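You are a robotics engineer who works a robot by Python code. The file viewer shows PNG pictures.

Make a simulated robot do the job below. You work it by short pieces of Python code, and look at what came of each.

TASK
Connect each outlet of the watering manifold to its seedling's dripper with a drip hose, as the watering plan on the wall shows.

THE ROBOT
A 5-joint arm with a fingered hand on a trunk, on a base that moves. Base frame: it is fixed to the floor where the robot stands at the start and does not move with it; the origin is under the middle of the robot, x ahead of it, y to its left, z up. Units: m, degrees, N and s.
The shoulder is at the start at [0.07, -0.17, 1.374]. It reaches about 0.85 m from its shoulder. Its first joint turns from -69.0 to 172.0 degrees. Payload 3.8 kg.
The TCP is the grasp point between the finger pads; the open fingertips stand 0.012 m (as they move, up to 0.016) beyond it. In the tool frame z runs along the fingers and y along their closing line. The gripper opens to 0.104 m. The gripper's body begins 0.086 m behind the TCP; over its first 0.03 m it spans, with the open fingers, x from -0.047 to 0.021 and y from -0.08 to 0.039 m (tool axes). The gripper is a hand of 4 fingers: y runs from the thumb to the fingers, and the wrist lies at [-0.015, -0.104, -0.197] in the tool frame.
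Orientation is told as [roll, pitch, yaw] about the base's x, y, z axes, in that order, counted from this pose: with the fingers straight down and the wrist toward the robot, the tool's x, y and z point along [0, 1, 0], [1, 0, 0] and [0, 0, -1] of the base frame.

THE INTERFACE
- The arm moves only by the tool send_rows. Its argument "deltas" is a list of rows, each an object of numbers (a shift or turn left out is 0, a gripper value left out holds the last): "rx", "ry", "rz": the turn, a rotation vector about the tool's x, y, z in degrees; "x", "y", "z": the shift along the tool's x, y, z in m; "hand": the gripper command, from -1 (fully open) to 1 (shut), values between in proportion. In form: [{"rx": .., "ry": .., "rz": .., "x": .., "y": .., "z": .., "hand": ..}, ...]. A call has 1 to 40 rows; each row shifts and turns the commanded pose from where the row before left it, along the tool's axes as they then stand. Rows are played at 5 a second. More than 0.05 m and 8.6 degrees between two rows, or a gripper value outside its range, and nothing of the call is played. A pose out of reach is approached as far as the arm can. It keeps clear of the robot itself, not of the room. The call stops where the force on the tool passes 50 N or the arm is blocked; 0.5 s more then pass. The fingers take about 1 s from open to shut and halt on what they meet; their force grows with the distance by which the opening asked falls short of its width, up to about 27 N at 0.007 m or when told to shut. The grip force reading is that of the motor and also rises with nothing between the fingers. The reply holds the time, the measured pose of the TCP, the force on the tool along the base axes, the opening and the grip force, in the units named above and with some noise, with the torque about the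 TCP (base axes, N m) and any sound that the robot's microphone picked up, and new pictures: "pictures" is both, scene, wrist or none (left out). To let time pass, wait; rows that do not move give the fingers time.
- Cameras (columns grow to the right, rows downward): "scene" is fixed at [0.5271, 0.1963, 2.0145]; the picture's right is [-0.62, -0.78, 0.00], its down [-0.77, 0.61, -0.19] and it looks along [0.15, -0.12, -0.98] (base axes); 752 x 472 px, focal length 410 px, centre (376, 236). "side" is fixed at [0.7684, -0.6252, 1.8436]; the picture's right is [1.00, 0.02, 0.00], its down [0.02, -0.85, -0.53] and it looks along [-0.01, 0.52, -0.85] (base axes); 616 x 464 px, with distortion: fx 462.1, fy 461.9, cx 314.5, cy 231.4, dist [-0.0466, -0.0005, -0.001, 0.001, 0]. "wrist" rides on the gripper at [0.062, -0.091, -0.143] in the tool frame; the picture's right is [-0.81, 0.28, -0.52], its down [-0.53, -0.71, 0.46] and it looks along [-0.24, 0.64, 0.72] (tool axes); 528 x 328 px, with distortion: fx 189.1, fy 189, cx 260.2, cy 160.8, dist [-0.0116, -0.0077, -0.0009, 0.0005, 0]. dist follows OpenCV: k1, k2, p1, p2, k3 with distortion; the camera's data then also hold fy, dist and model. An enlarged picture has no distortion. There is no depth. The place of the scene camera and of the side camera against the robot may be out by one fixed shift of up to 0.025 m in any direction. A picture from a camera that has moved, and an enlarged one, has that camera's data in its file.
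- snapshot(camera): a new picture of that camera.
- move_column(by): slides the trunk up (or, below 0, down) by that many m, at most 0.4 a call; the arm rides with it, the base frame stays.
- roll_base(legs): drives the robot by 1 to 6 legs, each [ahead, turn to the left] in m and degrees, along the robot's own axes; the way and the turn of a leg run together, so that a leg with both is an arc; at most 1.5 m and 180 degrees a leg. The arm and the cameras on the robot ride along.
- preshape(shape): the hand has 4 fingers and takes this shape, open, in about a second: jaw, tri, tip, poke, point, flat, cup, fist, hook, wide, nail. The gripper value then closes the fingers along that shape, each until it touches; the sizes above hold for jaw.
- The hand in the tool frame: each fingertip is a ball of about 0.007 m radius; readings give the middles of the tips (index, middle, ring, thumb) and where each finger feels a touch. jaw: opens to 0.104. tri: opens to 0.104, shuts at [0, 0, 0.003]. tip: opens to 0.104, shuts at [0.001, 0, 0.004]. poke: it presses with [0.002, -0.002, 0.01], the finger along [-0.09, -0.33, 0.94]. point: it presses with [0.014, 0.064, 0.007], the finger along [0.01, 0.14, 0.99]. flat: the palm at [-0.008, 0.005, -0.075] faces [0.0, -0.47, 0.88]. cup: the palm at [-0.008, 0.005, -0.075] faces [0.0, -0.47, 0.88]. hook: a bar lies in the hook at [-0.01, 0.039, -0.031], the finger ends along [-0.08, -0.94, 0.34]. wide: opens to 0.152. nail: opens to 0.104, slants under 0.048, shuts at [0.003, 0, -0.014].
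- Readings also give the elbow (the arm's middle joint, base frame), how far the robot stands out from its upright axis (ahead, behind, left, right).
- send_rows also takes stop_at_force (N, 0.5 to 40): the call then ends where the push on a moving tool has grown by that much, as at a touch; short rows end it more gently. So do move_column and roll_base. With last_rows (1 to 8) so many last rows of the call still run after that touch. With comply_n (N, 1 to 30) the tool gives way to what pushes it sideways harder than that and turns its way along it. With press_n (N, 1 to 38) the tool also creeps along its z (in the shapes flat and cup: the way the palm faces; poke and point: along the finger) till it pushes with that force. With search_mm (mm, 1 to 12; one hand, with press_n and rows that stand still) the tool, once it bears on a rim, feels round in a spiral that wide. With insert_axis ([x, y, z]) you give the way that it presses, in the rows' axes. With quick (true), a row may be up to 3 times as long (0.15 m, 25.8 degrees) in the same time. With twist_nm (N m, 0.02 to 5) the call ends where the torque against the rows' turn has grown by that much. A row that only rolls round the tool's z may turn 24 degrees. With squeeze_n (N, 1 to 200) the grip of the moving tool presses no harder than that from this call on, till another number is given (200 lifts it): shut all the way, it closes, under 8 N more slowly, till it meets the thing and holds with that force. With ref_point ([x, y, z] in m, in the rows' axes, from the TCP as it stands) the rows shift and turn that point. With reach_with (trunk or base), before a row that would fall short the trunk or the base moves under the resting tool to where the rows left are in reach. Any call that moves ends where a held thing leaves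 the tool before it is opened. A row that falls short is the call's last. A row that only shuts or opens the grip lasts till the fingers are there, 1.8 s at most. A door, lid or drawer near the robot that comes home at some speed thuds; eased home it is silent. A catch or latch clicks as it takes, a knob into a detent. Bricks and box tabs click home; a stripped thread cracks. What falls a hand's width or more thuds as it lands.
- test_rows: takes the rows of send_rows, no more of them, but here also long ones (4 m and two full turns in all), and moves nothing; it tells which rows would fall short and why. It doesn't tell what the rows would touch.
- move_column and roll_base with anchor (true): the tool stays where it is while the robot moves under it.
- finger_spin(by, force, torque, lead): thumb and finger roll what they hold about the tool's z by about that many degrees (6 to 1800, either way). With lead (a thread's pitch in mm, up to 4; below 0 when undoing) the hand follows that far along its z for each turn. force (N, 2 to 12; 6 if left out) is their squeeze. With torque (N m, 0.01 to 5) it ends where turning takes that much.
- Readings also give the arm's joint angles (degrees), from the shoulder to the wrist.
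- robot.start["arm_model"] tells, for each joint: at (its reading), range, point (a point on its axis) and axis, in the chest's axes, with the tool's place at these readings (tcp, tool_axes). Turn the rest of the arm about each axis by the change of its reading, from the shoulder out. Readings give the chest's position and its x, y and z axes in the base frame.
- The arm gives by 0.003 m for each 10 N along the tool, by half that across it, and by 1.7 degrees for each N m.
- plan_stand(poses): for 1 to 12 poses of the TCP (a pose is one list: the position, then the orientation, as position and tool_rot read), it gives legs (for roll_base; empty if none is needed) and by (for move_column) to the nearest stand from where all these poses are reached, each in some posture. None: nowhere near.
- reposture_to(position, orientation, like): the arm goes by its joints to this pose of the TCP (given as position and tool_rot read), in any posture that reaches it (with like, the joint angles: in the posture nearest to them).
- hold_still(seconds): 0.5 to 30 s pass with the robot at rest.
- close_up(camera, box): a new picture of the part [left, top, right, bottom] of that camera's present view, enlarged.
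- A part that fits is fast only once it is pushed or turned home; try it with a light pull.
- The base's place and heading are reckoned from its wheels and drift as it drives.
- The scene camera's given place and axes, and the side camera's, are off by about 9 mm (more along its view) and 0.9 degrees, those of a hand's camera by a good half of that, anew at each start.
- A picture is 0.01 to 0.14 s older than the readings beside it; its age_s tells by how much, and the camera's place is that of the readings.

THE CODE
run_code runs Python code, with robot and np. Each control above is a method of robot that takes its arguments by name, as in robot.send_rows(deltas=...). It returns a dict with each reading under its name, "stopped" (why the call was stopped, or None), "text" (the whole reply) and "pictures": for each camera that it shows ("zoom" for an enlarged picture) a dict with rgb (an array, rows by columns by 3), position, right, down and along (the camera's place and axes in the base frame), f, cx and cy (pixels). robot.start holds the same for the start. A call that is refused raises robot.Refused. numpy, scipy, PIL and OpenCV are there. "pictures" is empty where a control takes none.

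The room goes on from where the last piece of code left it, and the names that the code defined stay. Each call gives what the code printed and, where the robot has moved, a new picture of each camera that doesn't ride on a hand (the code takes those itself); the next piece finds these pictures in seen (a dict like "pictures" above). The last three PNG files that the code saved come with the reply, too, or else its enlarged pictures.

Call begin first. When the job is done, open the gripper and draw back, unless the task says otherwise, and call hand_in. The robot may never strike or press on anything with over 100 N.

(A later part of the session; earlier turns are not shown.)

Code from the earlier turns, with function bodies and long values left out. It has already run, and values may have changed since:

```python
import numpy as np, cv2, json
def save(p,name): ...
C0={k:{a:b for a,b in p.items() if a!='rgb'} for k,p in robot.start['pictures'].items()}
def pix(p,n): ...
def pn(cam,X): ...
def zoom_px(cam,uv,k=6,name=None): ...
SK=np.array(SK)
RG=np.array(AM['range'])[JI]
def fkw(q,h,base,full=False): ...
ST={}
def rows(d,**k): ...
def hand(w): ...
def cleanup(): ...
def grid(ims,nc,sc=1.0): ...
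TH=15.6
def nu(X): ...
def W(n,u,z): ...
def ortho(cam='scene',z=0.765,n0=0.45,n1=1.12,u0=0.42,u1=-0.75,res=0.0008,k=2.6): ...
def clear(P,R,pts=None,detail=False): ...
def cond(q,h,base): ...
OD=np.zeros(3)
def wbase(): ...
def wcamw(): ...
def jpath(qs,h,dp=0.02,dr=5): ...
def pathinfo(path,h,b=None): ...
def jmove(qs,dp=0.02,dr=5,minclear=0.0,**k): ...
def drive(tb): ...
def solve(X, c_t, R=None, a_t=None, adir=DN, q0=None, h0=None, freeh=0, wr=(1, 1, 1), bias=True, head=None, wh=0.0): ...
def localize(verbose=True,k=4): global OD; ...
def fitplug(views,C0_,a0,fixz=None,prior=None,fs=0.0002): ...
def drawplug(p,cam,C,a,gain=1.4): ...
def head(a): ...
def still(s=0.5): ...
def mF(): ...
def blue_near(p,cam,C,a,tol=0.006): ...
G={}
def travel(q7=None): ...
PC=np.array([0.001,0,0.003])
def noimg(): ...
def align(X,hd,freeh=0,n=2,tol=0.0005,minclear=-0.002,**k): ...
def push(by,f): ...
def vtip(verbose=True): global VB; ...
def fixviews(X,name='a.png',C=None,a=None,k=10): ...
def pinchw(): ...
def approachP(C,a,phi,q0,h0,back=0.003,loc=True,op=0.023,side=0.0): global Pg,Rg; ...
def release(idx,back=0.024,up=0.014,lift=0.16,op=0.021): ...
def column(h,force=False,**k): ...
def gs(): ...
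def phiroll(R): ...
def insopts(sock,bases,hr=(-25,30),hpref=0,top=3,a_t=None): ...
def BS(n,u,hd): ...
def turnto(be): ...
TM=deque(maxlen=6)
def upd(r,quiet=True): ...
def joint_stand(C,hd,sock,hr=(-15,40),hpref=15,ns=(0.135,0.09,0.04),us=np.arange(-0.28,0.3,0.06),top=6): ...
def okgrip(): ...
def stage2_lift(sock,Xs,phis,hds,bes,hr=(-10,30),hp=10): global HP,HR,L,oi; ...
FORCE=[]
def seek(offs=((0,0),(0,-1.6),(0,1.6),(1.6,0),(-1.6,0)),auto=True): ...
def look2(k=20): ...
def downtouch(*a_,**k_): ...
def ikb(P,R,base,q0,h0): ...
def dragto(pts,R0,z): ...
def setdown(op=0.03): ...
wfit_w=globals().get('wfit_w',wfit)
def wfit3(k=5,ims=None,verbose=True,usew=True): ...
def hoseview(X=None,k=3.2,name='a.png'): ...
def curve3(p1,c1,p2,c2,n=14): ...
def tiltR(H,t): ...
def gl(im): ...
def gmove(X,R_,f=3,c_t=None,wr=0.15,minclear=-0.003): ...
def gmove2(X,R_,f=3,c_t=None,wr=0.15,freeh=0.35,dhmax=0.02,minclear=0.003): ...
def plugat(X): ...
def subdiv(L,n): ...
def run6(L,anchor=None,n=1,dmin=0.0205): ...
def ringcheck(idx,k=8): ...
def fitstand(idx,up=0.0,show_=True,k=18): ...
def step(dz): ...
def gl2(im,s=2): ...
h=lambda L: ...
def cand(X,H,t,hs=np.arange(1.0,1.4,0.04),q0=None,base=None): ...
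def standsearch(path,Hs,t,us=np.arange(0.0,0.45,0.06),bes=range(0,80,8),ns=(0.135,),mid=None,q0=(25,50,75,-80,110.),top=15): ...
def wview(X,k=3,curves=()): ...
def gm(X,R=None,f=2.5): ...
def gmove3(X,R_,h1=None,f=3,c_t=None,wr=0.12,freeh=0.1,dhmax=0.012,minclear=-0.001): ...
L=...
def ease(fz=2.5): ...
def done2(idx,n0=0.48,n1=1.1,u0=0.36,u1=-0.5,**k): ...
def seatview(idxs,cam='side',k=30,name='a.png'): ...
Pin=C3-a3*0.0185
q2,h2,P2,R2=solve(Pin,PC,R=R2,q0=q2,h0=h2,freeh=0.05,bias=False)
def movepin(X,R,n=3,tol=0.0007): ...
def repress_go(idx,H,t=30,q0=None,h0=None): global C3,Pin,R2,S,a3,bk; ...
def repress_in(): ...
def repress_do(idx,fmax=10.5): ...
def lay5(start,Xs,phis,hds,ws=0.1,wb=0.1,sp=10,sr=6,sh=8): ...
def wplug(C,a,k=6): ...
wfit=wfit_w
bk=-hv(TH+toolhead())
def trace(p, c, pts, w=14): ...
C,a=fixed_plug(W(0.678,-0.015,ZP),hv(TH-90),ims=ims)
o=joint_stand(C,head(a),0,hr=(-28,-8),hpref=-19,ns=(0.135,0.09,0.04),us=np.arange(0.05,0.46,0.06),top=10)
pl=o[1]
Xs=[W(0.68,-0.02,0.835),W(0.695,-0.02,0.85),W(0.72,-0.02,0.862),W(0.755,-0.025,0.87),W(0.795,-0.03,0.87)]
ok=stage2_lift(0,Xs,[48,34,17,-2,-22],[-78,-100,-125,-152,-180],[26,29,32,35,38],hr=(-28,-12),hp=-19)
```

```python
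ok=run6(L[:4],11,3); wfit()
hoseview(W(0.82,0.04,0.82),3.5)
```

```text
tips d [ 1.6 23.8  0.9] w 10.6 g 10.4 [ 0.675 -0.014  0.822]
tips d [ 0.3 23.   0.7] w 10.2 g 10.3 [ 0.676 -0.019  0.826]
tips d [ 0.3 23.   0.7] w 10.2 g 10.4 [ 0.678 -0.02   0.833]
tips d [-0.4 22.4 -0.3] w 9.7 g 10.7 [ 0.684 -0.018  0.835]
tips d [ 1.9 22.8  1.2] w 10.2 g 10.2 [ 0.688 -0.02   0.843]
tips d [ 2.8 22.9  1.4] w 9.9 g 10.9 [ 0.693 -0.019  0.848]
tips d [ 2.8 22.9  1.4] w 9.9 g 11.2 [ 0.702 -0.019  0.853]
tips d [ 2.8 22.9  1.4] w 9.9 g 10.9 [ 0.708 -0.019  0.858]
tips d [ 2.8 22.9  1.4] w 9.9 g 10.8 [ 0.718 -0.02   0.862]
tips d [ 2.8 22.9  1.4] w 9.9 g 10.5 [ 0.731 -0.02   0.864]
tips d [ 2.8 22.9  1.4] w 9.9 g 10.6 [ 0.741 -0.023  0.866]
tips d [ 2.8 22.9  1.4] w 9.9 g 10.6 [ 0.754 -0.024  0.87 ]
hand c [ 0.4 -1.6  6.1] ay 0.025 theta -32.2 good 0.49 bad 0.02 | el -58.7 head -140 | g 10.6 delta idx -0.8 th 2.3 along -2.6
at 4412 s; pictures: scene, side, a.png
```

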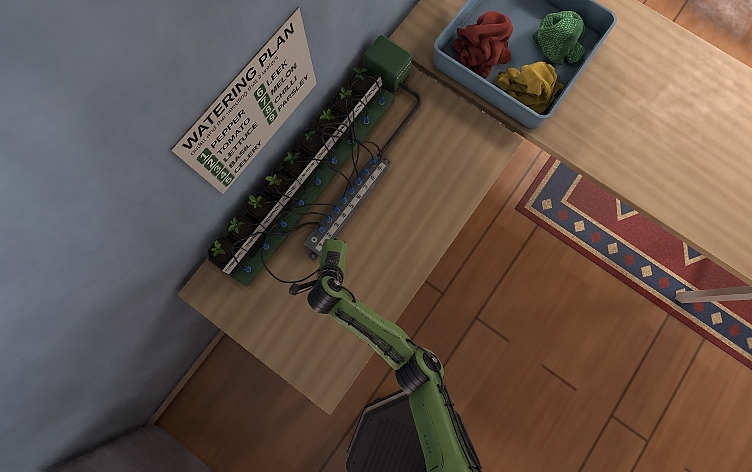

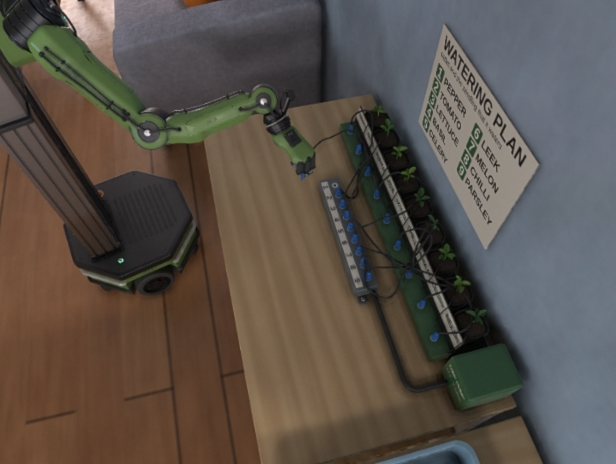

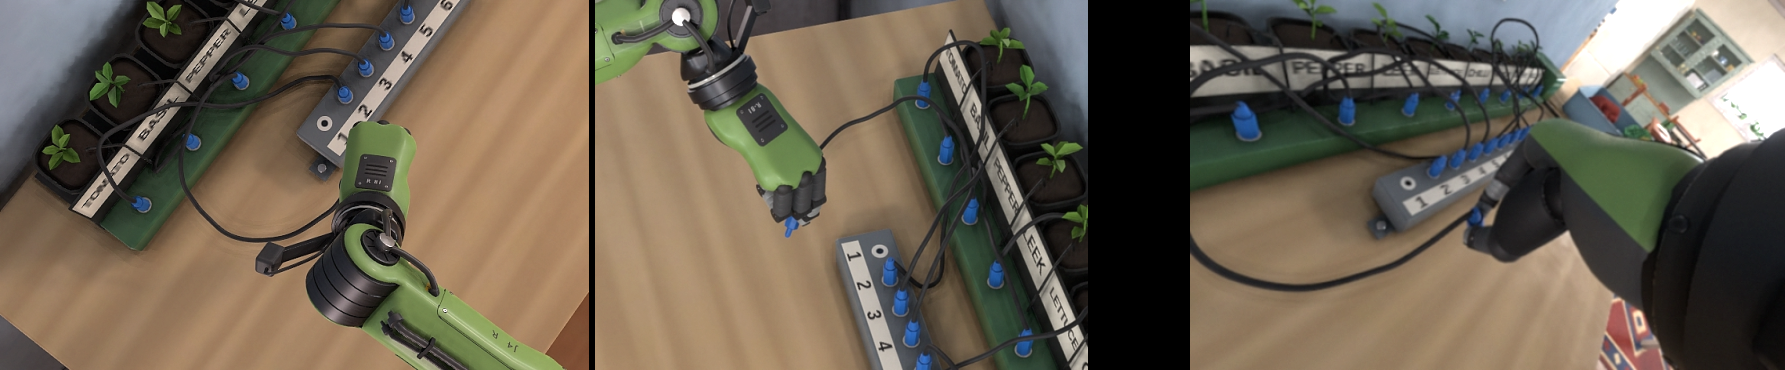

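```python
ok=run6(L[4:5],11,3); still(); wfit(); localize()
b=wbase()
oi=insopts(0,[(b[0],b[1],TH+be) for be in (26,29,32)],hr=(-28,-12),hpref=-19,top=3)[0]
ok=ok and run6([(oi['q2'],oi['h2']+0.06,oi['base'][2]-TH)],11,4); still(); S=SK[0].copy(); VB=np.zeros(3); wfit(); FORCE[:]=[0]; localize(); vtip(); print(nu(mF()).round(1))
ims=[]; wfit3(ims=ims); vtip()
save(np.hstack(ims),'b.png'); save(ringcheck(0,5),'c.png')
hoseview(W(0.86,0.02,0.83),5)
```

```text
tips d [ 2.8 22.9  1.4] w 9.9 g 10.8 [ 0.768 -0.026  0.868]
tips d [ 1.7 22.4  0.4] w 8.9 g 10.7 [ 0.782 -0.028  0.867]
tips d [ 1.7 22.4  0.4] w 8.9 g 10.3 [ 0.795 -0.029  0.87 ]
hand c [-1.3 -1.5  6.5] ay -0.000 theta -34.8 good 0.47 bad 0.00 | el -72.3 head -165 | g 11.0 delta idx -0.7 th 0.9 along -3.5
loc 1 of 1 shift [0.0007 0.0008 0.0859] rms 0.0 pose fix [ 0.0003  0.0003 -0.0001] [-0.  0. -0.] OD [-0.0004  0.0044  2.6421]
   cost 0.51 base n,u [0.085 0.409] hd 29 | H -19 h 1.06 q [ 31.  57.  61. -88. 120.] cond 0.33 clear 0.005
   cost 0.53 base n,u [0.085 0.409] hd 29 | H -19 h 1.03 q [ 34.  58.  63. -92. 118.] cond 0.34 clear 0.005
   cost 0.54 base n,u [0.085 0.409] hd 29 | H -18 h 1.09 q [ 29.  55.  59. -84. 122.] cond 0.33 clear 0.005
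tips d [ 1.7 22.4  0.4] w 8.9 g 10.9 [ 0.807 -0.03   0.871]
tips d [ 1.7 22.4  0.4] w 8.9 g 10.3 [ 0.819 -0.033  0.869]
tips d [ 1.7 22.4  0.4] w 8.9 g 10.5 [ 0.83  -0.035  0.866]
tips d [ 2.5 22.1  1.4] w 8.9 g 10.9 [ 0.843 -0.033  0.866]
hand c [-1.5 -1.8  6.1] ay -0.012 theta -37.5 good 0.41 bad 0.00 | el -87.1 head 150 | g 10.5 delta idx -1.0 th 1.8 along -3.5
no rings found
vtip lat [1.3 3.1] depth -42.2 (no rings)
[ 0.  -0.  -0.2]
fit3 (3) c [-1.8 -0.4  7.9] ay 0.008 theta -36.5 good 0.52 bad 0.05 | el -88.1 head 179
vtip lat [1.9 0.9] depth -40.6 (no rings)
at 4434 s; pictures: scene, side, b.png, c.png, a.png
```

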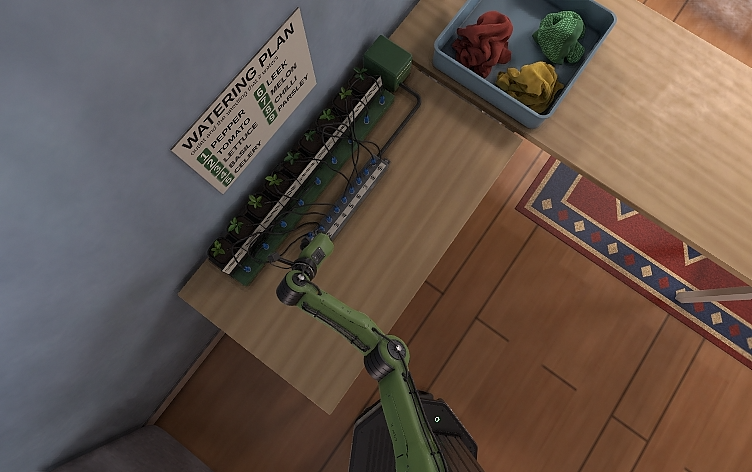

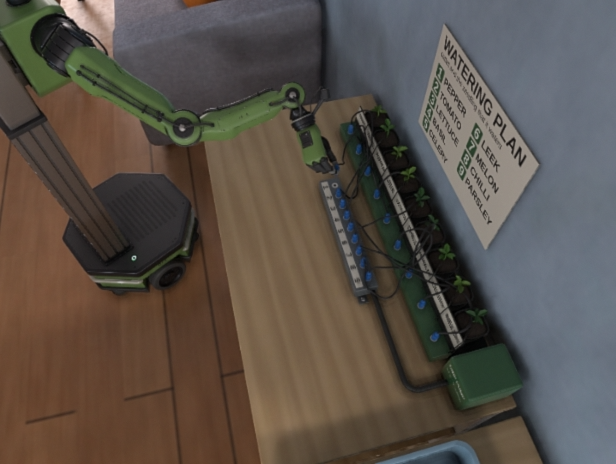

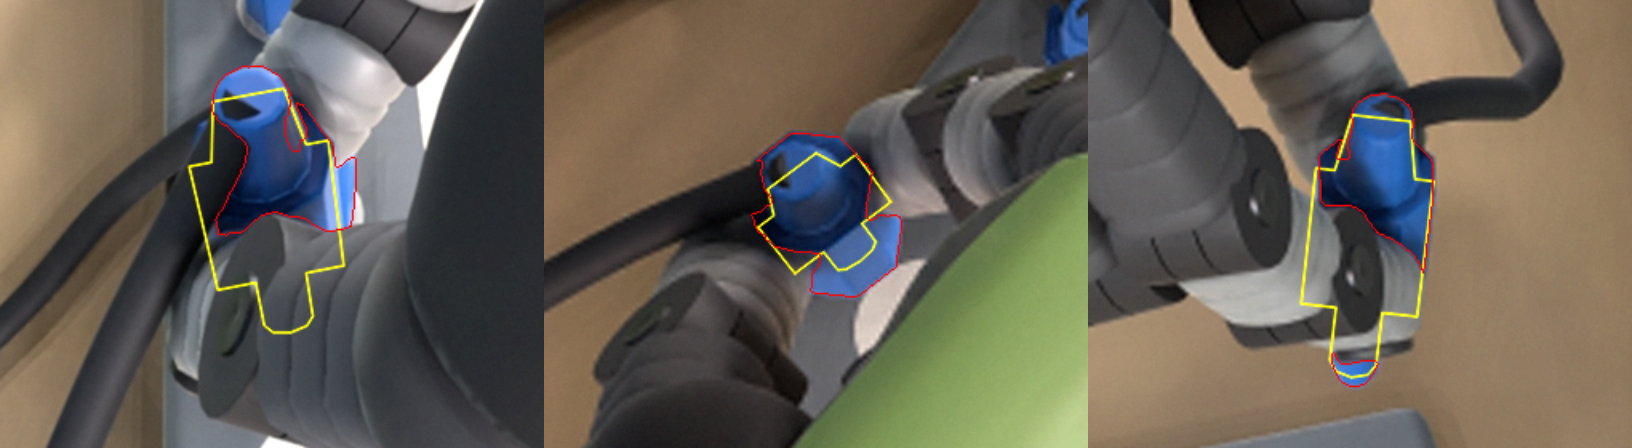

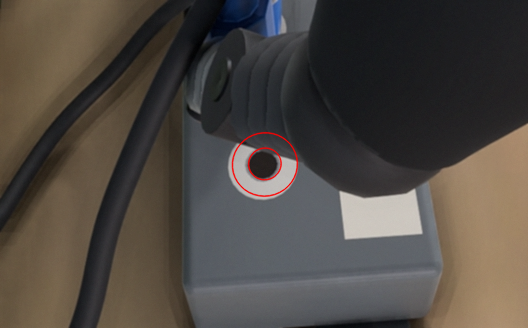

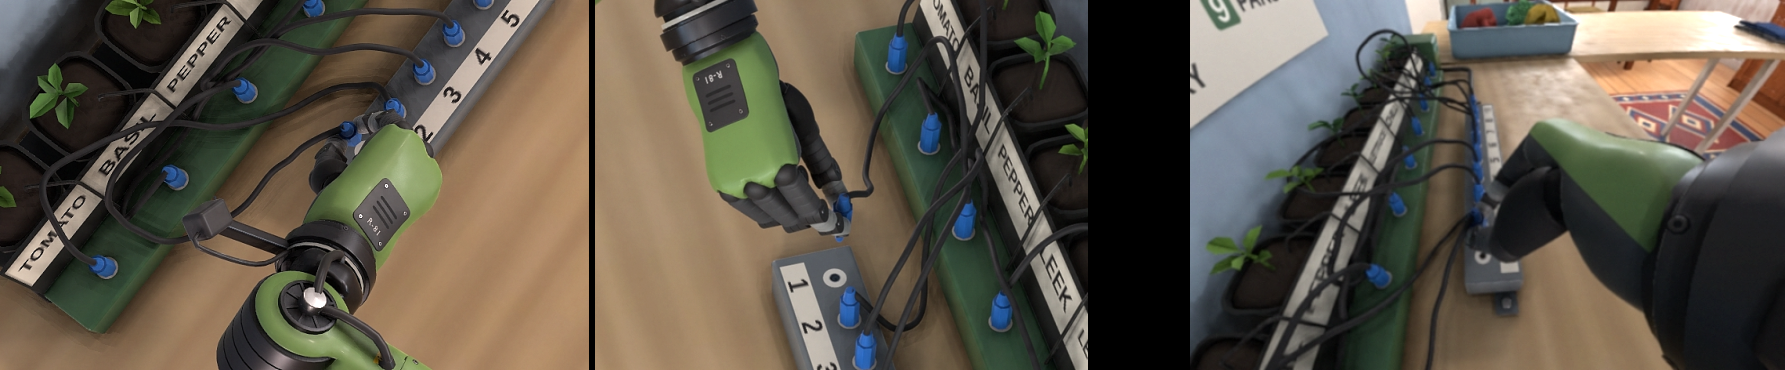

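```python
FORCE[:]=[]; wfit=wfit3; S=SK[0].copy()
align(S+[0,0,0.018],-19,freeh=0.1,n=2); assert okgrip(); still(); ims=[]; wfit(ims=ims); vtip(); print(gs(),nu(mF()).round(1))
if G['bad']<0.06 and G['good']>0.33:
    r=seek(((0,0),(0,1.6),(0,-1.6),(-1.6,0),(1.6,0))); print(r); look2()
else: save(np.hstack(ims),'b.png'); cleanup()
```

```text
tip err [-0.  -0.8  0.2] tilt 0.2 H -19 q [ 27.8  55.7  60.5 -85.3 125.2] h 1.1264 F [-0.12 -0.13 -0.11]
fit3 (3) c [-0.4 -0.7  7.9] ay -0.004 theta -36.5 good 0.39 bad 0.14 | el -89.1 head 57
vtip lat [ 1.2 -0.6] depth -19.2 (no rings)
tips d [ 2.5 22.1  1.4] w 8.9 g 10.1 [-0.3 -0.3 -0.7]
at 4438 s; pictures: scene, side, b.png
```

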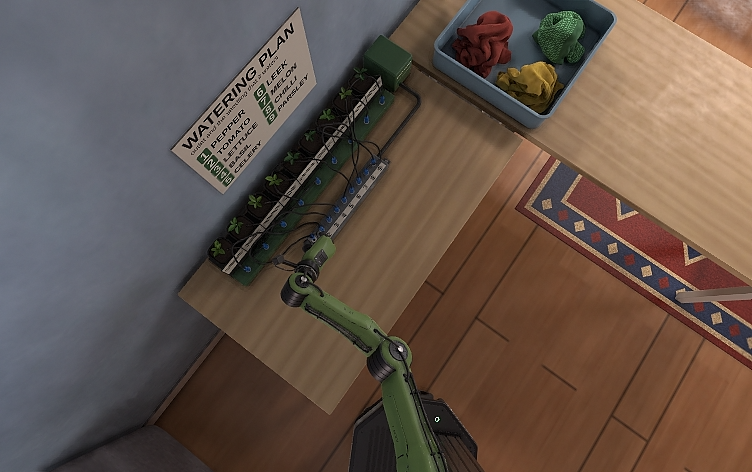

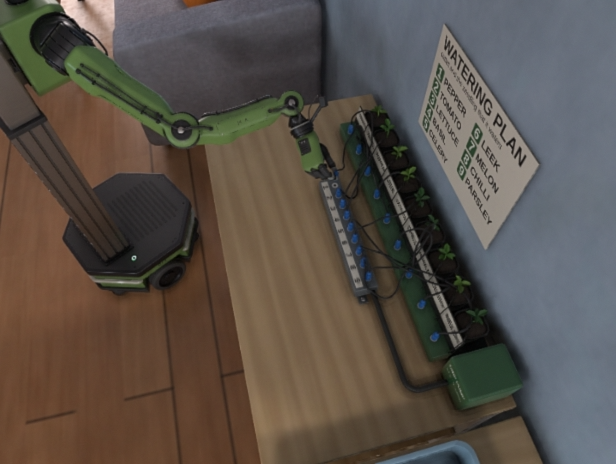

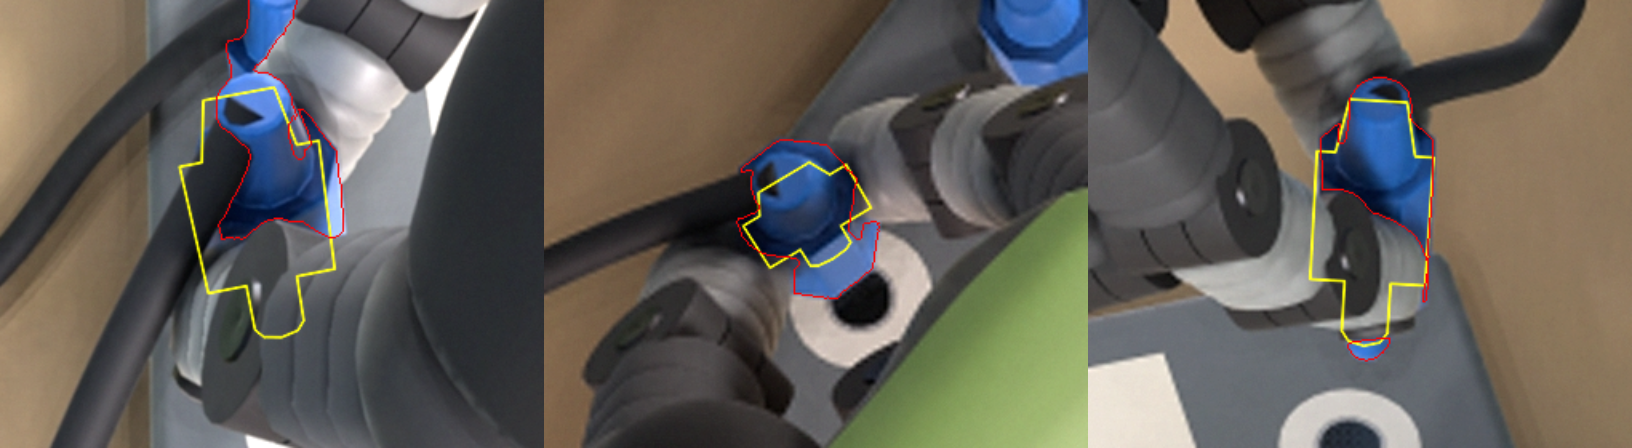

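```python
def wfit2(k=5,ims=None,verbose=True): return wfit3(k,ims,verbose,usew=False)
wfit=wfit2
wfit(); vtip()
assert G['bad']<0.06
r=seek(((0,0),(0,1.6),(0,-1.6),(-1.6,0),(1.6,0))); print(r)
ims=[]; wfit3(ims=ims,verbose=False); save(np.hstack(ims),'b.png'); cleanup()
```

```text
fit3 (2) c [-0.7 -1.   8.6] ay 0.011 theta -36.7 good 0.62 bad 0.00 | el -90.0 head -30
vtip lat [ 1.3 -0.8] depth -18.4 (no rings)
fit3 (2) c [-0.7 -1.   8.5] ay 0.012 theta -36.8 good 0.61 bad 0.00 | el -89.9 head -157
vtip lat [ 1.2 -0.8] depth -18.5 (no rings)
vtip lat [0.2 0.1] depth -2.7 (no rings)
push stop  Fz 0.7 depth 4.7 lat [-0.8  0.4] F nu [-0.1 -0.5  1.4] w 7.1 g 10.6 
fit3 (2) c [-0.2 -0.2  7.7] ay 0.017 theta -37.3 good 0.65 bad 0.00 | el -89.3 head -156
vtip lat [-0.1 -0.3] depth 3.5 (no rings)
push free  Fz 2.4 depth 5.6 lat [ 0.  -0.2] F nu [-0.1  0.2  3. ] w 6.0 g 23.9 
fit3 (2) c [-0.8 -0.2  8.1] ay 0.024 theta -36.7 good 0.67 bad 0.00 | el -89.1 head -105
vtip lat [-0.  -0.4] depth 6.2 (no rings)
tips d [ 2.9 21.4  1.8] w 6.0 g 23.9
push free snap Fz 7.9 depth 11.7 lat [-0.4 -0.2] F nu [-0.4 -1.1  7.8] w 5.9 g 17.3 
fit3 (2) c [0.  0.3 8. ] ay 0.003 theta -36.7 good 0.67 bad 0.00 | el -89.5 head 39
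vtip lat [ 0.2 -0.4] depth 11.2 (no rings)
touch [([0.6, 6.0, 4.1], 'z 52.1'), None, None, ([0.6, -7.0, 3.0], 'z 53.1')]
snapped True tips d [ 1.7 21.3  0.4] w 5.9 g 17.3
True
at 4447 s; pictures: scene, side, b.png
```

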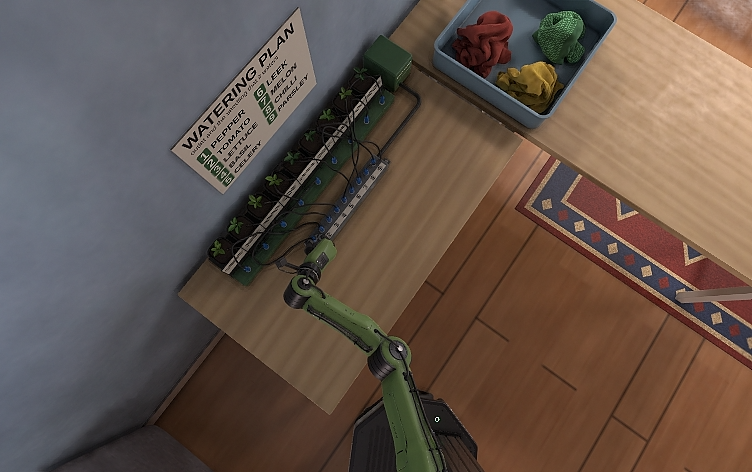

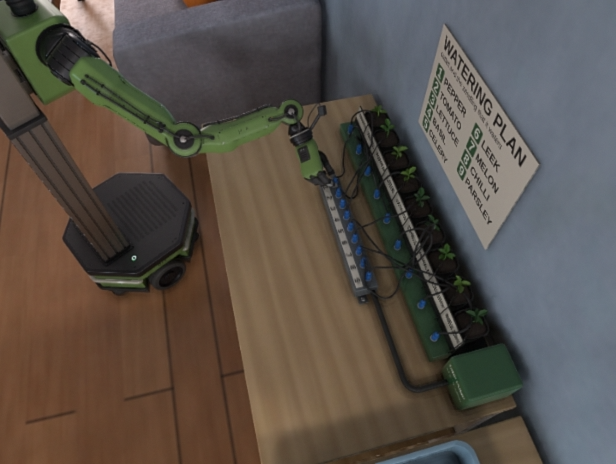

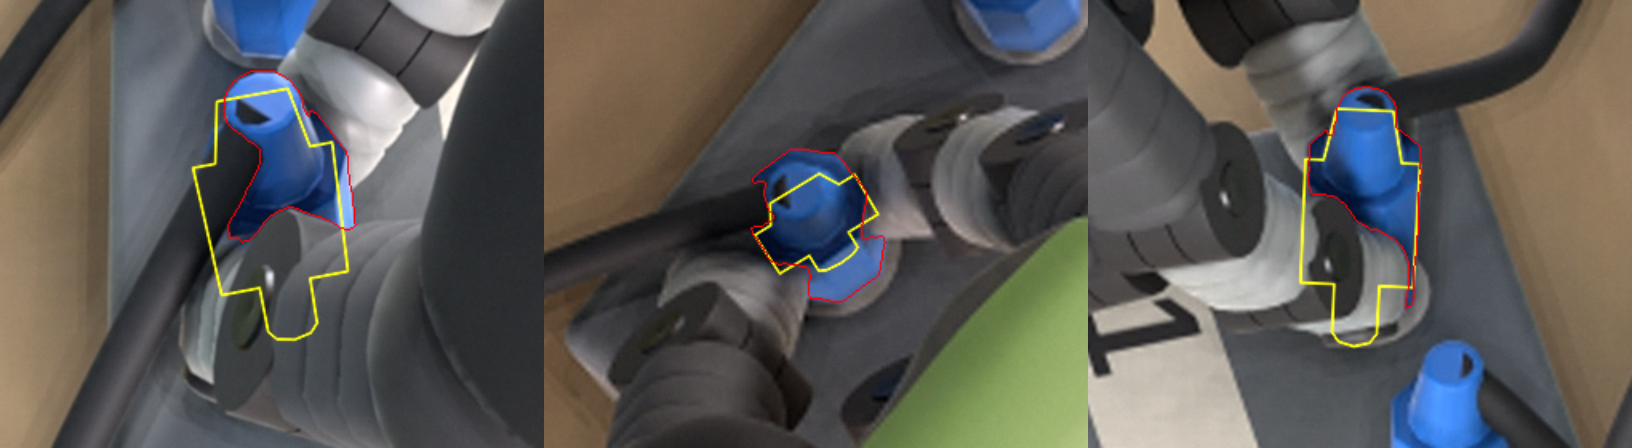

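```python
push(0.002,4); wfit=wfit_w
ease(); release(0); column(1.42); travel(); still(1)
for i in range(18): fitstand(i)
save(ortho(n0=0.72,n1=1.11,u0=0.26,u1=-0.62,res=0.0005,k=3.5),'a.png'); cleanup()
```

```text
push free  Fz 9.0 depth 12.2 lat [ 1.1 -1.4] F nu [-0.8 -0.1  9.3] w 5.8 g 16.6 
eased [-0.2 -0.1  1.8] tips d [ 0.  22.9  0.7] w 3.6 g 7.9
back F [ 0.3  0.3 -0. ]
lifted to [ 0.814 -0.025  0.988] F [-0.5  0.1  0.3] None
0 C-S [ 0.4 -0.4 11.8] tilt 0.5 head -177 good 0.86 bad 0.00 tip [  0.2  -0.5 -12.4]
1 C-S [-0.1 -0.4 11.9] tilt 1.1 head -50 good 0.77 bad 0.00 tip [  0.2  -0.7 -12.2]
2 C-S [ 0.4 -0.2 12. ] tilt 1.3 head -143 good 0.61 bad 0.00 tip [ -0.1  -0.5 -12.2]
3 C-S [ 0.6 -0.4 11.9] tilt 1.6 head -164 good 0.64 bad 0.00 tip [ -0.   -0.6 -12.3]
4 C-S [ 0.5 -0.9 12.1] tilt 2.0 head 119 good 0.65 bad 0.00 tip [  0.1  -0.1 -12.1]
5 C-S [ 0.1 -1.  13.3] tilt 2.1 head 81 good 0.73 bad 0.00 tip [  0.3  -0.1 -10.9]
6 C-S [ 0.2 -0.3 12.9] tilt 1.3 head 174 good 0.73 bad 0.01 tip [ -0.3  -0.3 -11.3]
7 C-S [-0.3  0.2 12.8] tilt 1.4 head -72 good 0.66 bad 0.00 tip [ -0.1  -0.3 -11.4]
8 C-S [ 1.1 -0.6 12.2] tilt 1.4 head 155 good 0.56 bad 0.00 tip [  0.5  -0.3 -11.9]
9 C-S [ 0.2 -0.1 11.7] tilt 0.5 head 179 good 0.82 bad 0.00 tip [  0.   -0.1 -12.5]
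10 C-S [ 0.2 -0.4 12.1] tilt 1.0 head -165 good 0.82 bad 0.00 tip [ -0.3  -0.5 -12.1]
11 C-S [ 0.2 -0.1 11.6] tilt 1.4 head -109 good 0.60 bad 0.00 tip [ -0.   -0.6 -12.6]
12 C-S [-0.5 -0.5 12.5] tilt 3.1 head -11 good 0.49 bad 0.00 tip [  0.8  -0.7 -11.6]
13 C-S [ 0.2 -0.4 12.2] tilt 0.4 head -89 good 0.59 bad 0.00 tip [  0.2  -0.6 -12. ]
14 C-S [ 0.3  0.1 11.9] tilt 1.6 head -102 good 0.82 bad 0.00 tip [  0.1  -0.6 -12.3]
15 C-S [ 0.3 -1.1 12.4] tilt 2.2 head 86 good 0.45 bad 0.00 tip [  0.3  -0.1 -11.8]
16 C-S [ 0.5 -1.  12.2] tilt 1.2 head 133 good 0.64 bad 0.00 tip [  0.1  -0.6 -11.9]
17 C-S [ 0.4 -0.7 13.4] tilt 0.7 head 139 good 0.66 bad 0.00 tip [  0.2  -0.5 -10.8]
at 4476 s; pictures: scene, side, a.png
```

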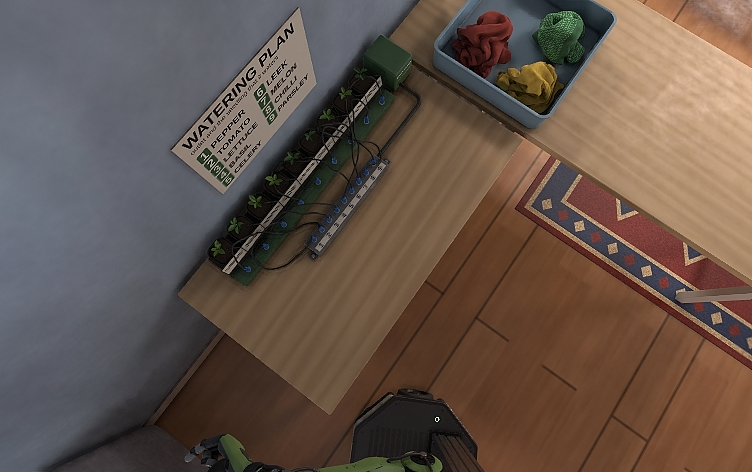

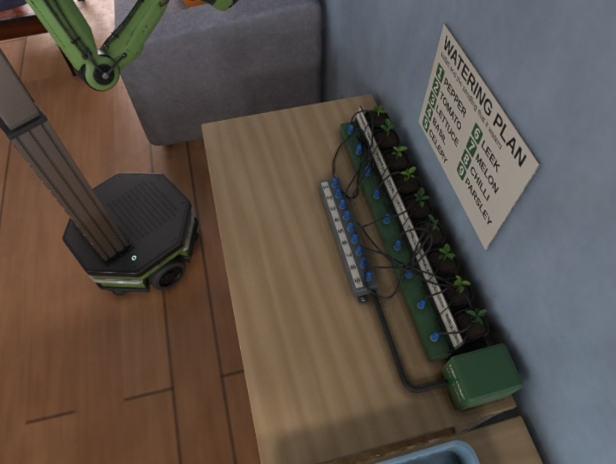

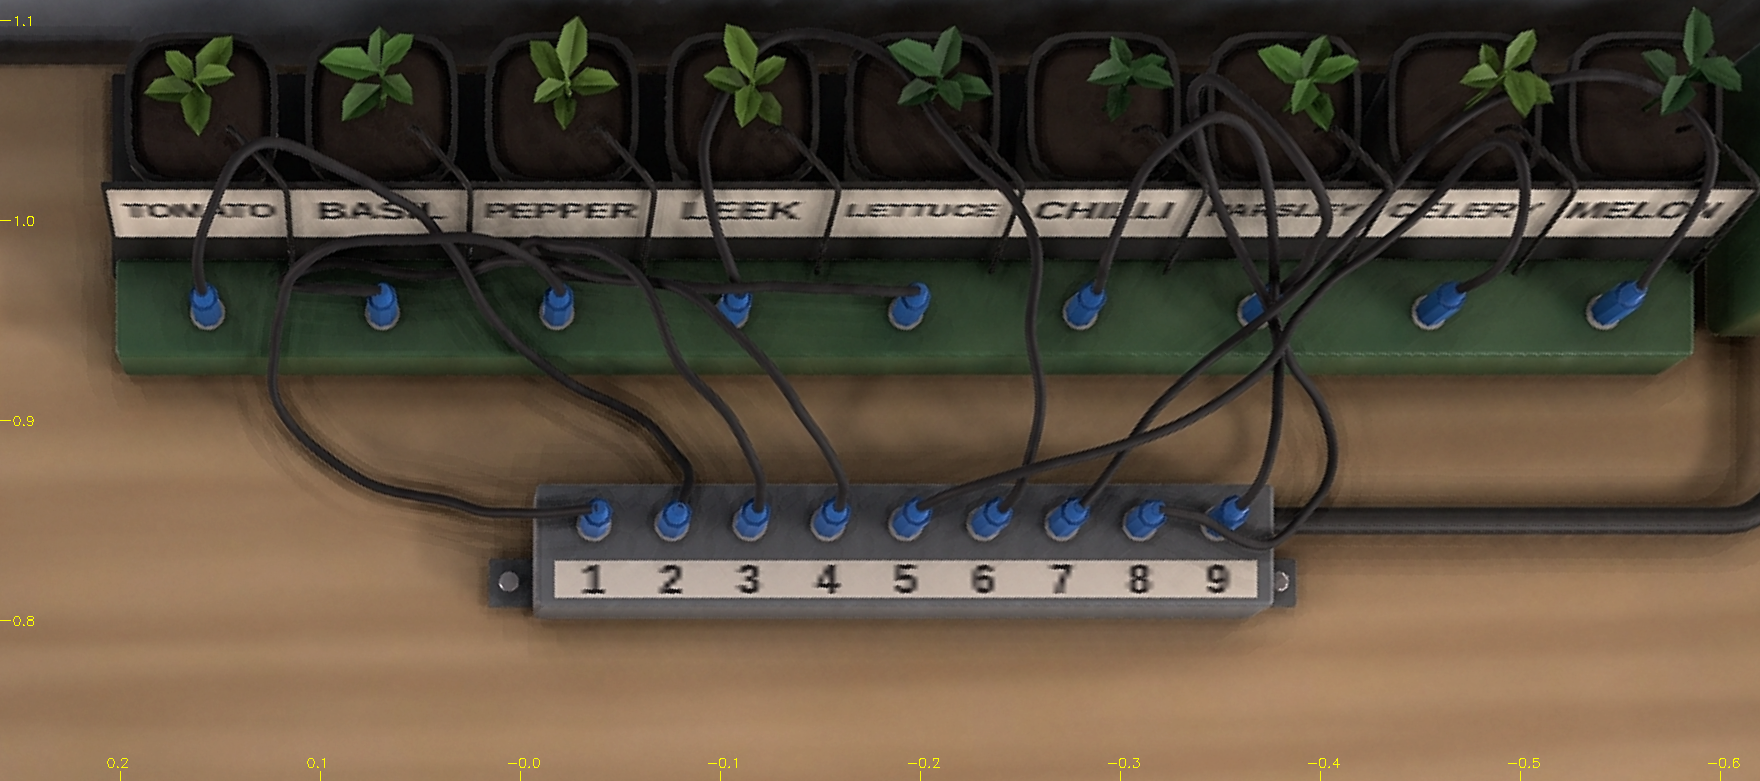

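```python
seatview([12,14,15,16,17],'side',30,'a.png'); seatview([12,14,15,16,17],'scene',36,'b.png')
p=robot.close_up(camera='scene',box=[160,0,330,200])['pictures']['zoom']; im=np.clip(p['rgb']*1.5,0,255).astype(np.uint8)
M=cv2.getRotationMatrix2D((im.shape[1]/2,im.shape[0]/2),-48,1.0); M[:,2]+=[(800-im.shape[1])/2,(520-im.shape[0])/2]
save(cv2.warpAffine(im,M,(800,520)),'c.png'); cleanup()
```

```text
at 4476 s; pictures: a.png, b.png, c.png
```

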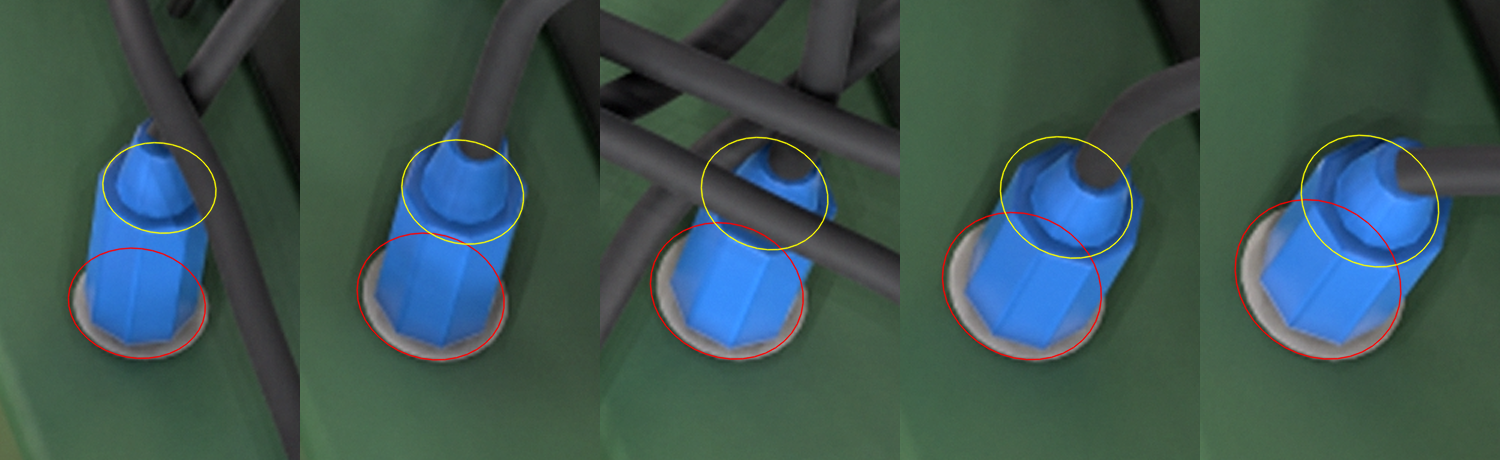

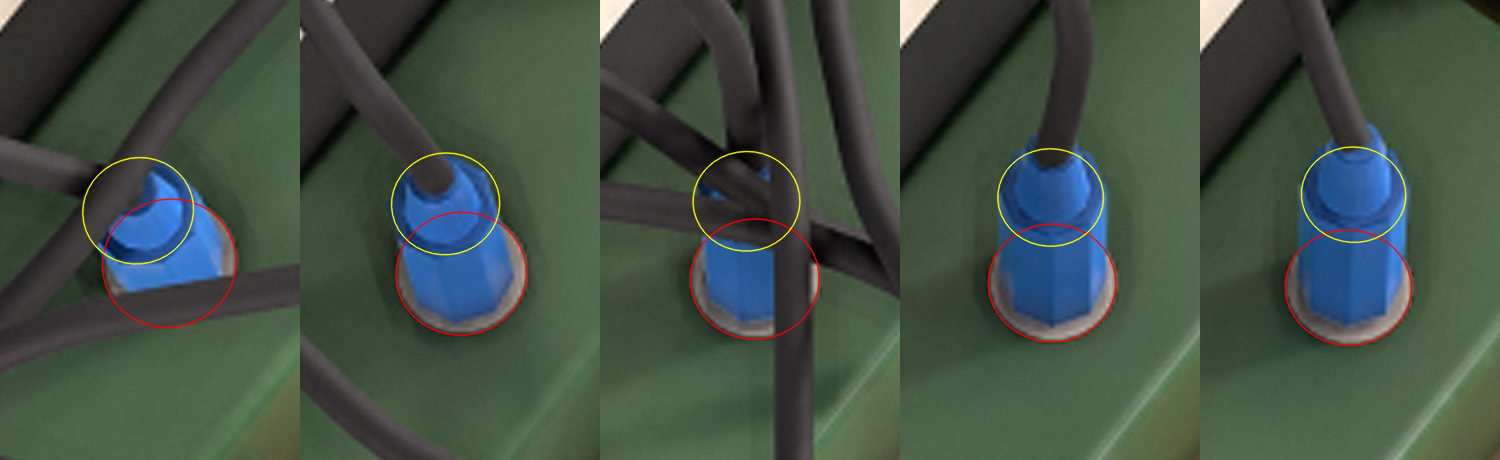

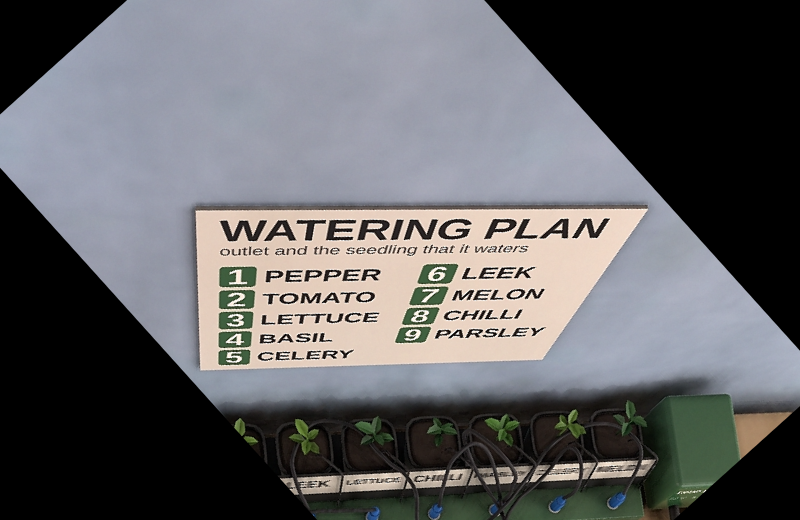

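```python
path=[SK[i]+[0,0,0.031] for i in (5,6,7)]
res=standsearch(path,(-15,),30,us=(0.0,0.06,0.12,0.18),bes=range(24,64,4),ns=(0.12,),top=0,q0=(25,55,65,-88,125.))
for r in sorted([r for r in res if r[0]<4],key=lambda r:-min(r[8],25)-60*cond(r[6],r[5],BS(*r[1:4])))[:6]: print('e %.1f n %.3f u %.2f be %d H %d h %.2f'%r[:6],r[6].round(),r[7],'m %.0f'%r[8],'cond %.2f'%cond(r[6],r[5],BS(*r[1:4])))
res2=standsearch([SK[17]+[0,0,0.031]],(5,12),30,us=(-0.28,-0.22,-0.16),bes=range(16,56,4),ns=(0.13,),top=0,q0=(25,50,70,-80,110.))
for r in sorted([r for r in res2 if r[0]<1],key=lambda r:-min(r[8],25)-60*cond(r[6],r[5],BS(*r[1:4])))[:6]: print('e %.1f n %.3f u %.2f be %d H %d h %.2f'%r[:6],r[6].round(),r[7],'m %.0f'%r[8],'cond %.2f'%cond(r[6],r[5],BS(*r[1:4])))
```

```text
e 0.0 n 0.120 u 0.12 be 32 H -15 h 1.25 [ 15.  48.  59. -79. 132.] [0.006 0.006 0.006] m 25 cond 0.30
e 0.0 n 0.120 u 0.18 be 28 H -15 h 1.23 [ 21.  50.  54. -74. 125.] [0.006 0.006 0.006] m 30 cond 0.30
e 0.0 n 0.120 u 0.12 be 36 H -15 h 1.30 [ 13.  48.  48. -69. 136.] [0.006 0.006 0.006] m 34 cond 0.25
e 0.0 n 0.120 u 0.18 be 32 H -15 h 1.28 [ 19.  49.  42. -64. 129.] [0.006 0.006 0.006] m 29 cond 0.25
e 0.0 n 0.120 u 0.06 be 40 H -15 h 1.32 [ 10.  46.  53. -75. 142.] [0.006 0.006 0.006] m 30 cond 0.19
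e 1.3 n 0.120 u 0.18 be 24 H -15 h 1.13 [ 28.  51.  66. -89. 116.] [0.007 0.006 0.006] m 14 cond 0.35
e 0.0 n 0.130 u -0.28 be 32 H 12 h 1.07 [ 36.  47.  71. -87.  98.] [0.014] m 28 cond 0.35
e 0.0 n 0.130 u -0.28 be 36 H 5 h 1.10 [ 32.  50.  69. -88. 108.] [0.013] m 27 cond 0.35
e 0.0 n 0.130 u -0.22 be 32 H 5 h 1.11 [ 35.  49.  62. -81. 104.] [0.013] m 34 cond 0.31
e 0.0 n 0.130 u -0.22 be 28 H 12 h 1.11 [ 37.  45.  63. -77.  96.] [0.014] m 38 cond 0.31
e 0.0 n 0.130 u -0.28 be 36 H 12 h 1.20 [ 25.  46.  60. -70. 110.] [0.014] m 45 cond 0.30
e 0.0 n 0.130 u -0.28 be 40 H 5 h 1.21 [ 22.  49.  56. -73. 118.] [0.013] m 42 cond 0.30
at 4476 s; pictures: none, as the robot has not moved
```

```python
ortho(n0=0.40,n1=1.15,u0=0.55,u1=-0.70,res=0.001,k=2)
```

```text
at 4476 s; pictures: 6607_zoom.png, 6608_zoom.png, 6609_zoom.png
```

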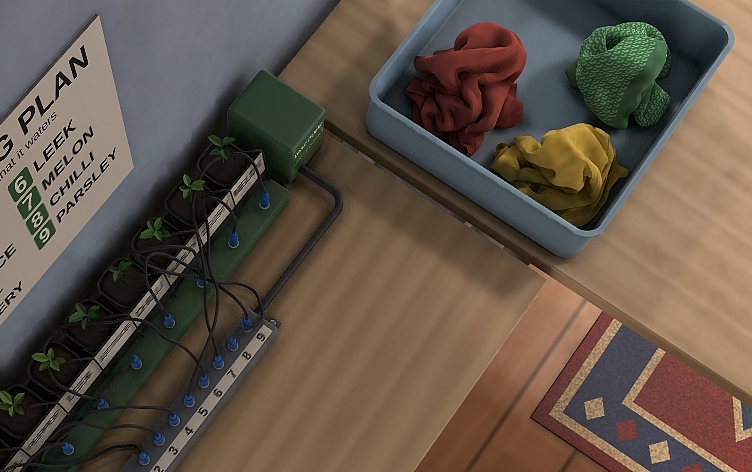

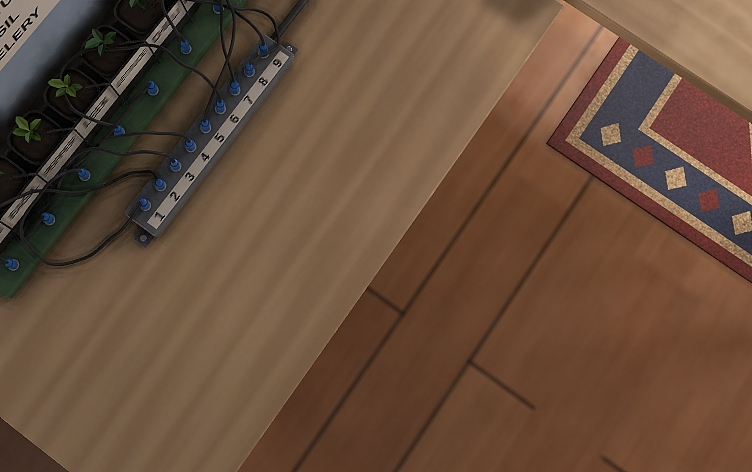

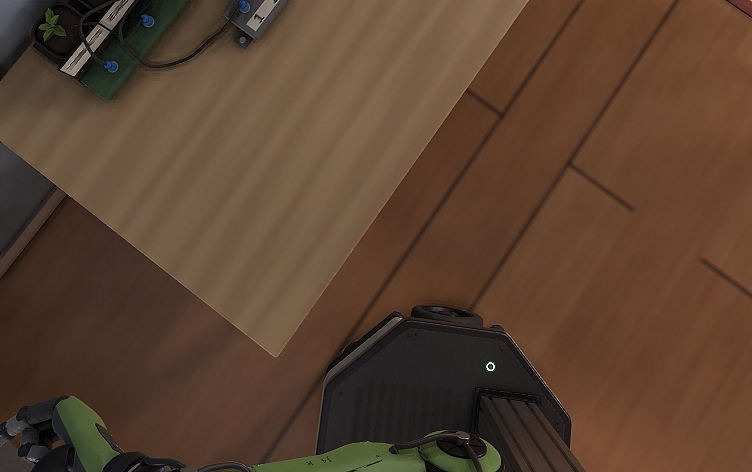

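```python
print(ST['q'],ST['h'],nu(np.array([*wbase()[:2],0])),wbase()[2]-TH, OD)
```

```text
[ -0.1  10.  120.2 -60.2 130.2] 1.4207 [0.0857 0.4069 0.    ] 29.071021031489373 [-0.0004  0.0044  2.6421]
at 4476 s; pictures: none, as the robot has not moved
```

```python
r=drive(BS(0.12,0.15,30)); print(r.get('stopped'), nu(np.array([*wbase()[:2],0])),wbase()[2]-TH)
FIT={}
for i in range(18):
    C,a,_=fitstand(i); FIT[i]=(C,a)
cleanup(); noimg()
```

```text
legs [[0.0, 68.533], [-0.259, 0.0], [0.0, -67.604]]
None [0.1146 0.1471 0.    ] 28.68560366861351
0 C-S [ 0.5 -0.5 11.8] tilt 0.5 head 176 good 0.87 bad 0.00 tip [  0.2  -0.5 -12.4]
1 C-S [-0.  -0.4 11.9] tilt 1.2 head -45 good 0.76 bad 0.00 tip [  0.3  -0.8 -12.3]
2 C-S [ 0.5 -0.3 11.9] tilt 1.4 head -133 good 0.63 bad 0.00 tip [  0.1  -0.7 -12.3]
3 C-S [ 0.7 -0.4 11.8] tilt 1.5 head -167 good 0.66 bad 0.00 tip [  0.1  -0.6 -12.4]
4 C-S [ 0.5 -0.9 12.2] tilt 2.1 head 119 good 0.66 bad 0.00 tip [  0.1  -0.2 -12. ]
5 C-S [ 0.2 -1.1 13.3] tilt 2.1 head 82 good 0.73 bad 0.00 tip [  0.3  -0.2 -10.8]
6 C-S [ 0.3 -0.4 12.9] tilt 1.3 head 172 good 0.73 bad 0.02 tip [ -0.2  -0.3 -11.3]
7 C-S [-0.2  0.2 12.8] tilt 1.4 head -74 good 0.66 bad 0.00 tip [ -0.1  -0.3 -11.4]
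8 C-S [ 1.1 -0.7 12.2] tilt 1.6 head 158 good 0.54 bad 0.00 tip [  0.5  -0.4 -12. ]
9 C-S [ 0.3 -0.2 11.8] tilt 0.6 head -179 good 0.82 bad 0.00 tip [  0.   -0.2 -12.4]
10 C-S [ 0.2 -0.5 12.1] tilt 1.0 head -177 good 0.79 bad 0.00 tip [ -0.2  -0.5 -12.1]
11 C-S [ 0.3 -0.1 11.6] tilt 1.3 head -103 good 0.58 bad 0.00 tip [  0.2  -0.7 -12.6]
12 C-S [-0.4 -0.5 12.6] tilt 3.0 head -8 good 0.50 bad 0.00 tip [  0.8  -0.7 -11.6]
13 C-S [ 0.2 -0.4 12.2] tilt 0.5 head -87 good 0.58 bad 0.00 tip [  0.3  -0.6 -12. ]
14 C-S [ 0.3  0.  11.9] tilt 1.6 head -100 good 0.82 bad 0.00 tip [  0.2  -0.6 -12.3]
15 C-S [ 0.3 -1.1 12.3] tilt 2.4 head 87 good 0.44 bad 0.00 tip [  0.4  -0.1 -11.8]
16 C-S [ 0.5 -1.  12.2] tilt 1.2 head 135 good 0.65 bad 0.00 tip [  0.2  -0.6 -11.9]
17 C-S [ 0.5 -0.8 13.4] tilt 0.5 head 163 good 0.67 bad 0.00 tip [  0.2  -0.7 -10.8]
at 4484 s; pictures: scene, side, z.png
```

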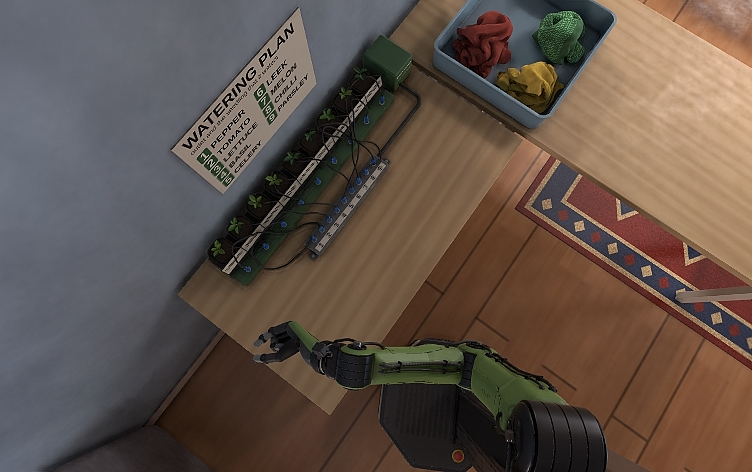

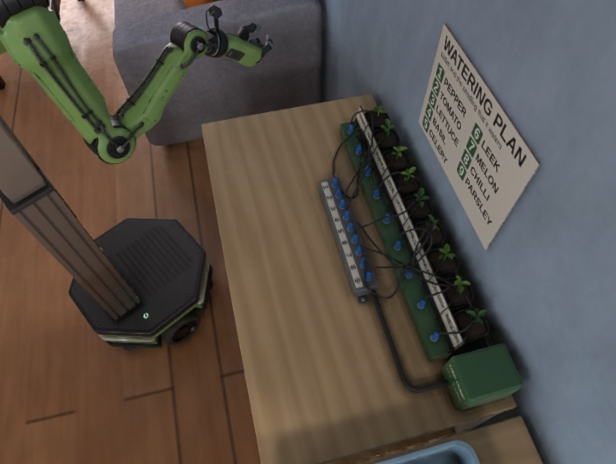

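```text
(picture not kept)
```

```python
q2,h2=repress_go(5,-15,30,[18,49,57,-77,128],1.24)
X=Pin+bk*0.03+[0,0,0.009]
qa,_,Pa,Ra=solve(X,PC,R=R2,q0=q2,h0=h2,bias=False,wr=(0.2,0.2,0.2)); print(qa.round(1),h2,phiroll(Ra),head(Ra[:,0]))
path=jpath([ST['q'],qa],ST['h']); print(pathinfo(path,ST['h']),ST['h'])
for h in (1.42,1.36,1.3,h2+0.02,h2): print(h,clear(*fkw(qa,h,wbase(),True)[:3]))
cleanup(); noimg()
```

```text
5 C-S [ 0.2 -1.1 13.3] tilt 2.1 head 83 good 0.73 bad 0.00 tip [  0.3  -0.2 -10.9]
[ 21.5  50.1  71.  -92.7 124.3] 1.162155388440536 (np.float64(-29.997511055572073), np.float64(-0.04559864724948192)) -15.00281909002976 cond 0.3836314631700934
[  16.2   51.3   80.2 -100.1  127.8] 1.162155388440536 (np.float64(-30.327766993398477), np.float64(2.736210201915871)) -14.736768110689866
(np.float64(0.19983780295553835), np.float64(1.0325925169529748)) 1.4212
1.42 0.2331206133622045
1.36 0.20089538889735048
1.3 0.15378839295208627
1.182155388440536 0.040502169952025935
1.162155388440536 0.02445767119851882
at 4484 s; pictures: z.png
```

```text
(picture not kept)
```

```python
rows([{'hand':hand(0.017)},{},{}],squeeze_n=200)
r=jmove([qa],dp=0.025,dr=6,minclear=0.05); print(r.get('stopped'))
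r=robot.move_column(by=float(h2+0.10-ST['h']),stop_at_force=3); upd(r); still(); print(r.get('stopped'),ST['h'],nu(pinchw()),nu(mF()))
def locplugs(idxs,k=5,apply=False):
    cam=wcamw(); out=[]; ims=[]
    for i in idxs:
        C,a=FIT[i]
        uv=pix(C0['wrist'],pn(cam,C))[0]
        if not(10<uv[0]<518 and 10<uv[1]<318): print(i,'out of view',uv); continue
        p=zoom_px('wrist',uv,k)
        m=blue_near(p,cam,C,a,0.008)
        if m.sum()<50: print(i,'no blob'); ims.append(drawplug(p,cam,C,a)); continue
        C1,a1,g,bad=fitplug([(cam,p,m)],C,a,prior=lambda C_,a_:np.r_[(C_[2]-C[2])/0.0002,(a_-a)[:2]/0.01])
        print(i,'d(n,u,z) mm',(nu(C1-C)*1000).round(1),'good %.2f bad %.2f'%(g,bad)); out.append((i,C1-C,g,bad)); ims.append(drawplug(p,cam,C1,a1))
    save(grid([np.clip(cv2.resize(i,(528,328))*1.3,0,255).astype(np.uint8) for i in ims],3),'a.png'); cleanup()
    return out
o=locplugs([2,3,4,5,6,7])
p=robot.snapshot(camera='wrist')['pictures']['wrist']; save(cv2.resize(p['rgb'],None,fx=2,fy=2),'b.png')
```

```text
None
None 1.2642 [ 0.8142 -0.2171  0.9369] [-0.2003 -0.0479 -0.04  ]
2 out of view [225.2504 347.922 ]
3 d(n,u,z) mm [-5.9 -7.   0. ] good 0.66 bad 0.00
4 d(n,u,z) mm [-5.8 -7.   0. ] good 0.68 bad 0.00
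5 d(n,u,z) mm [-6.3 -7.   0. ] good 0.47 bad 0.00
6 d(n,u,z) mm [-5.1 -7.3  0. ] good 0.57 bad 0.00
7 d(n,u,z) mm [-5.4 -7.3  0. ] good 0.69 bad 0.00
at 4502 s; pictures: scene, side, a.png, b.png
```

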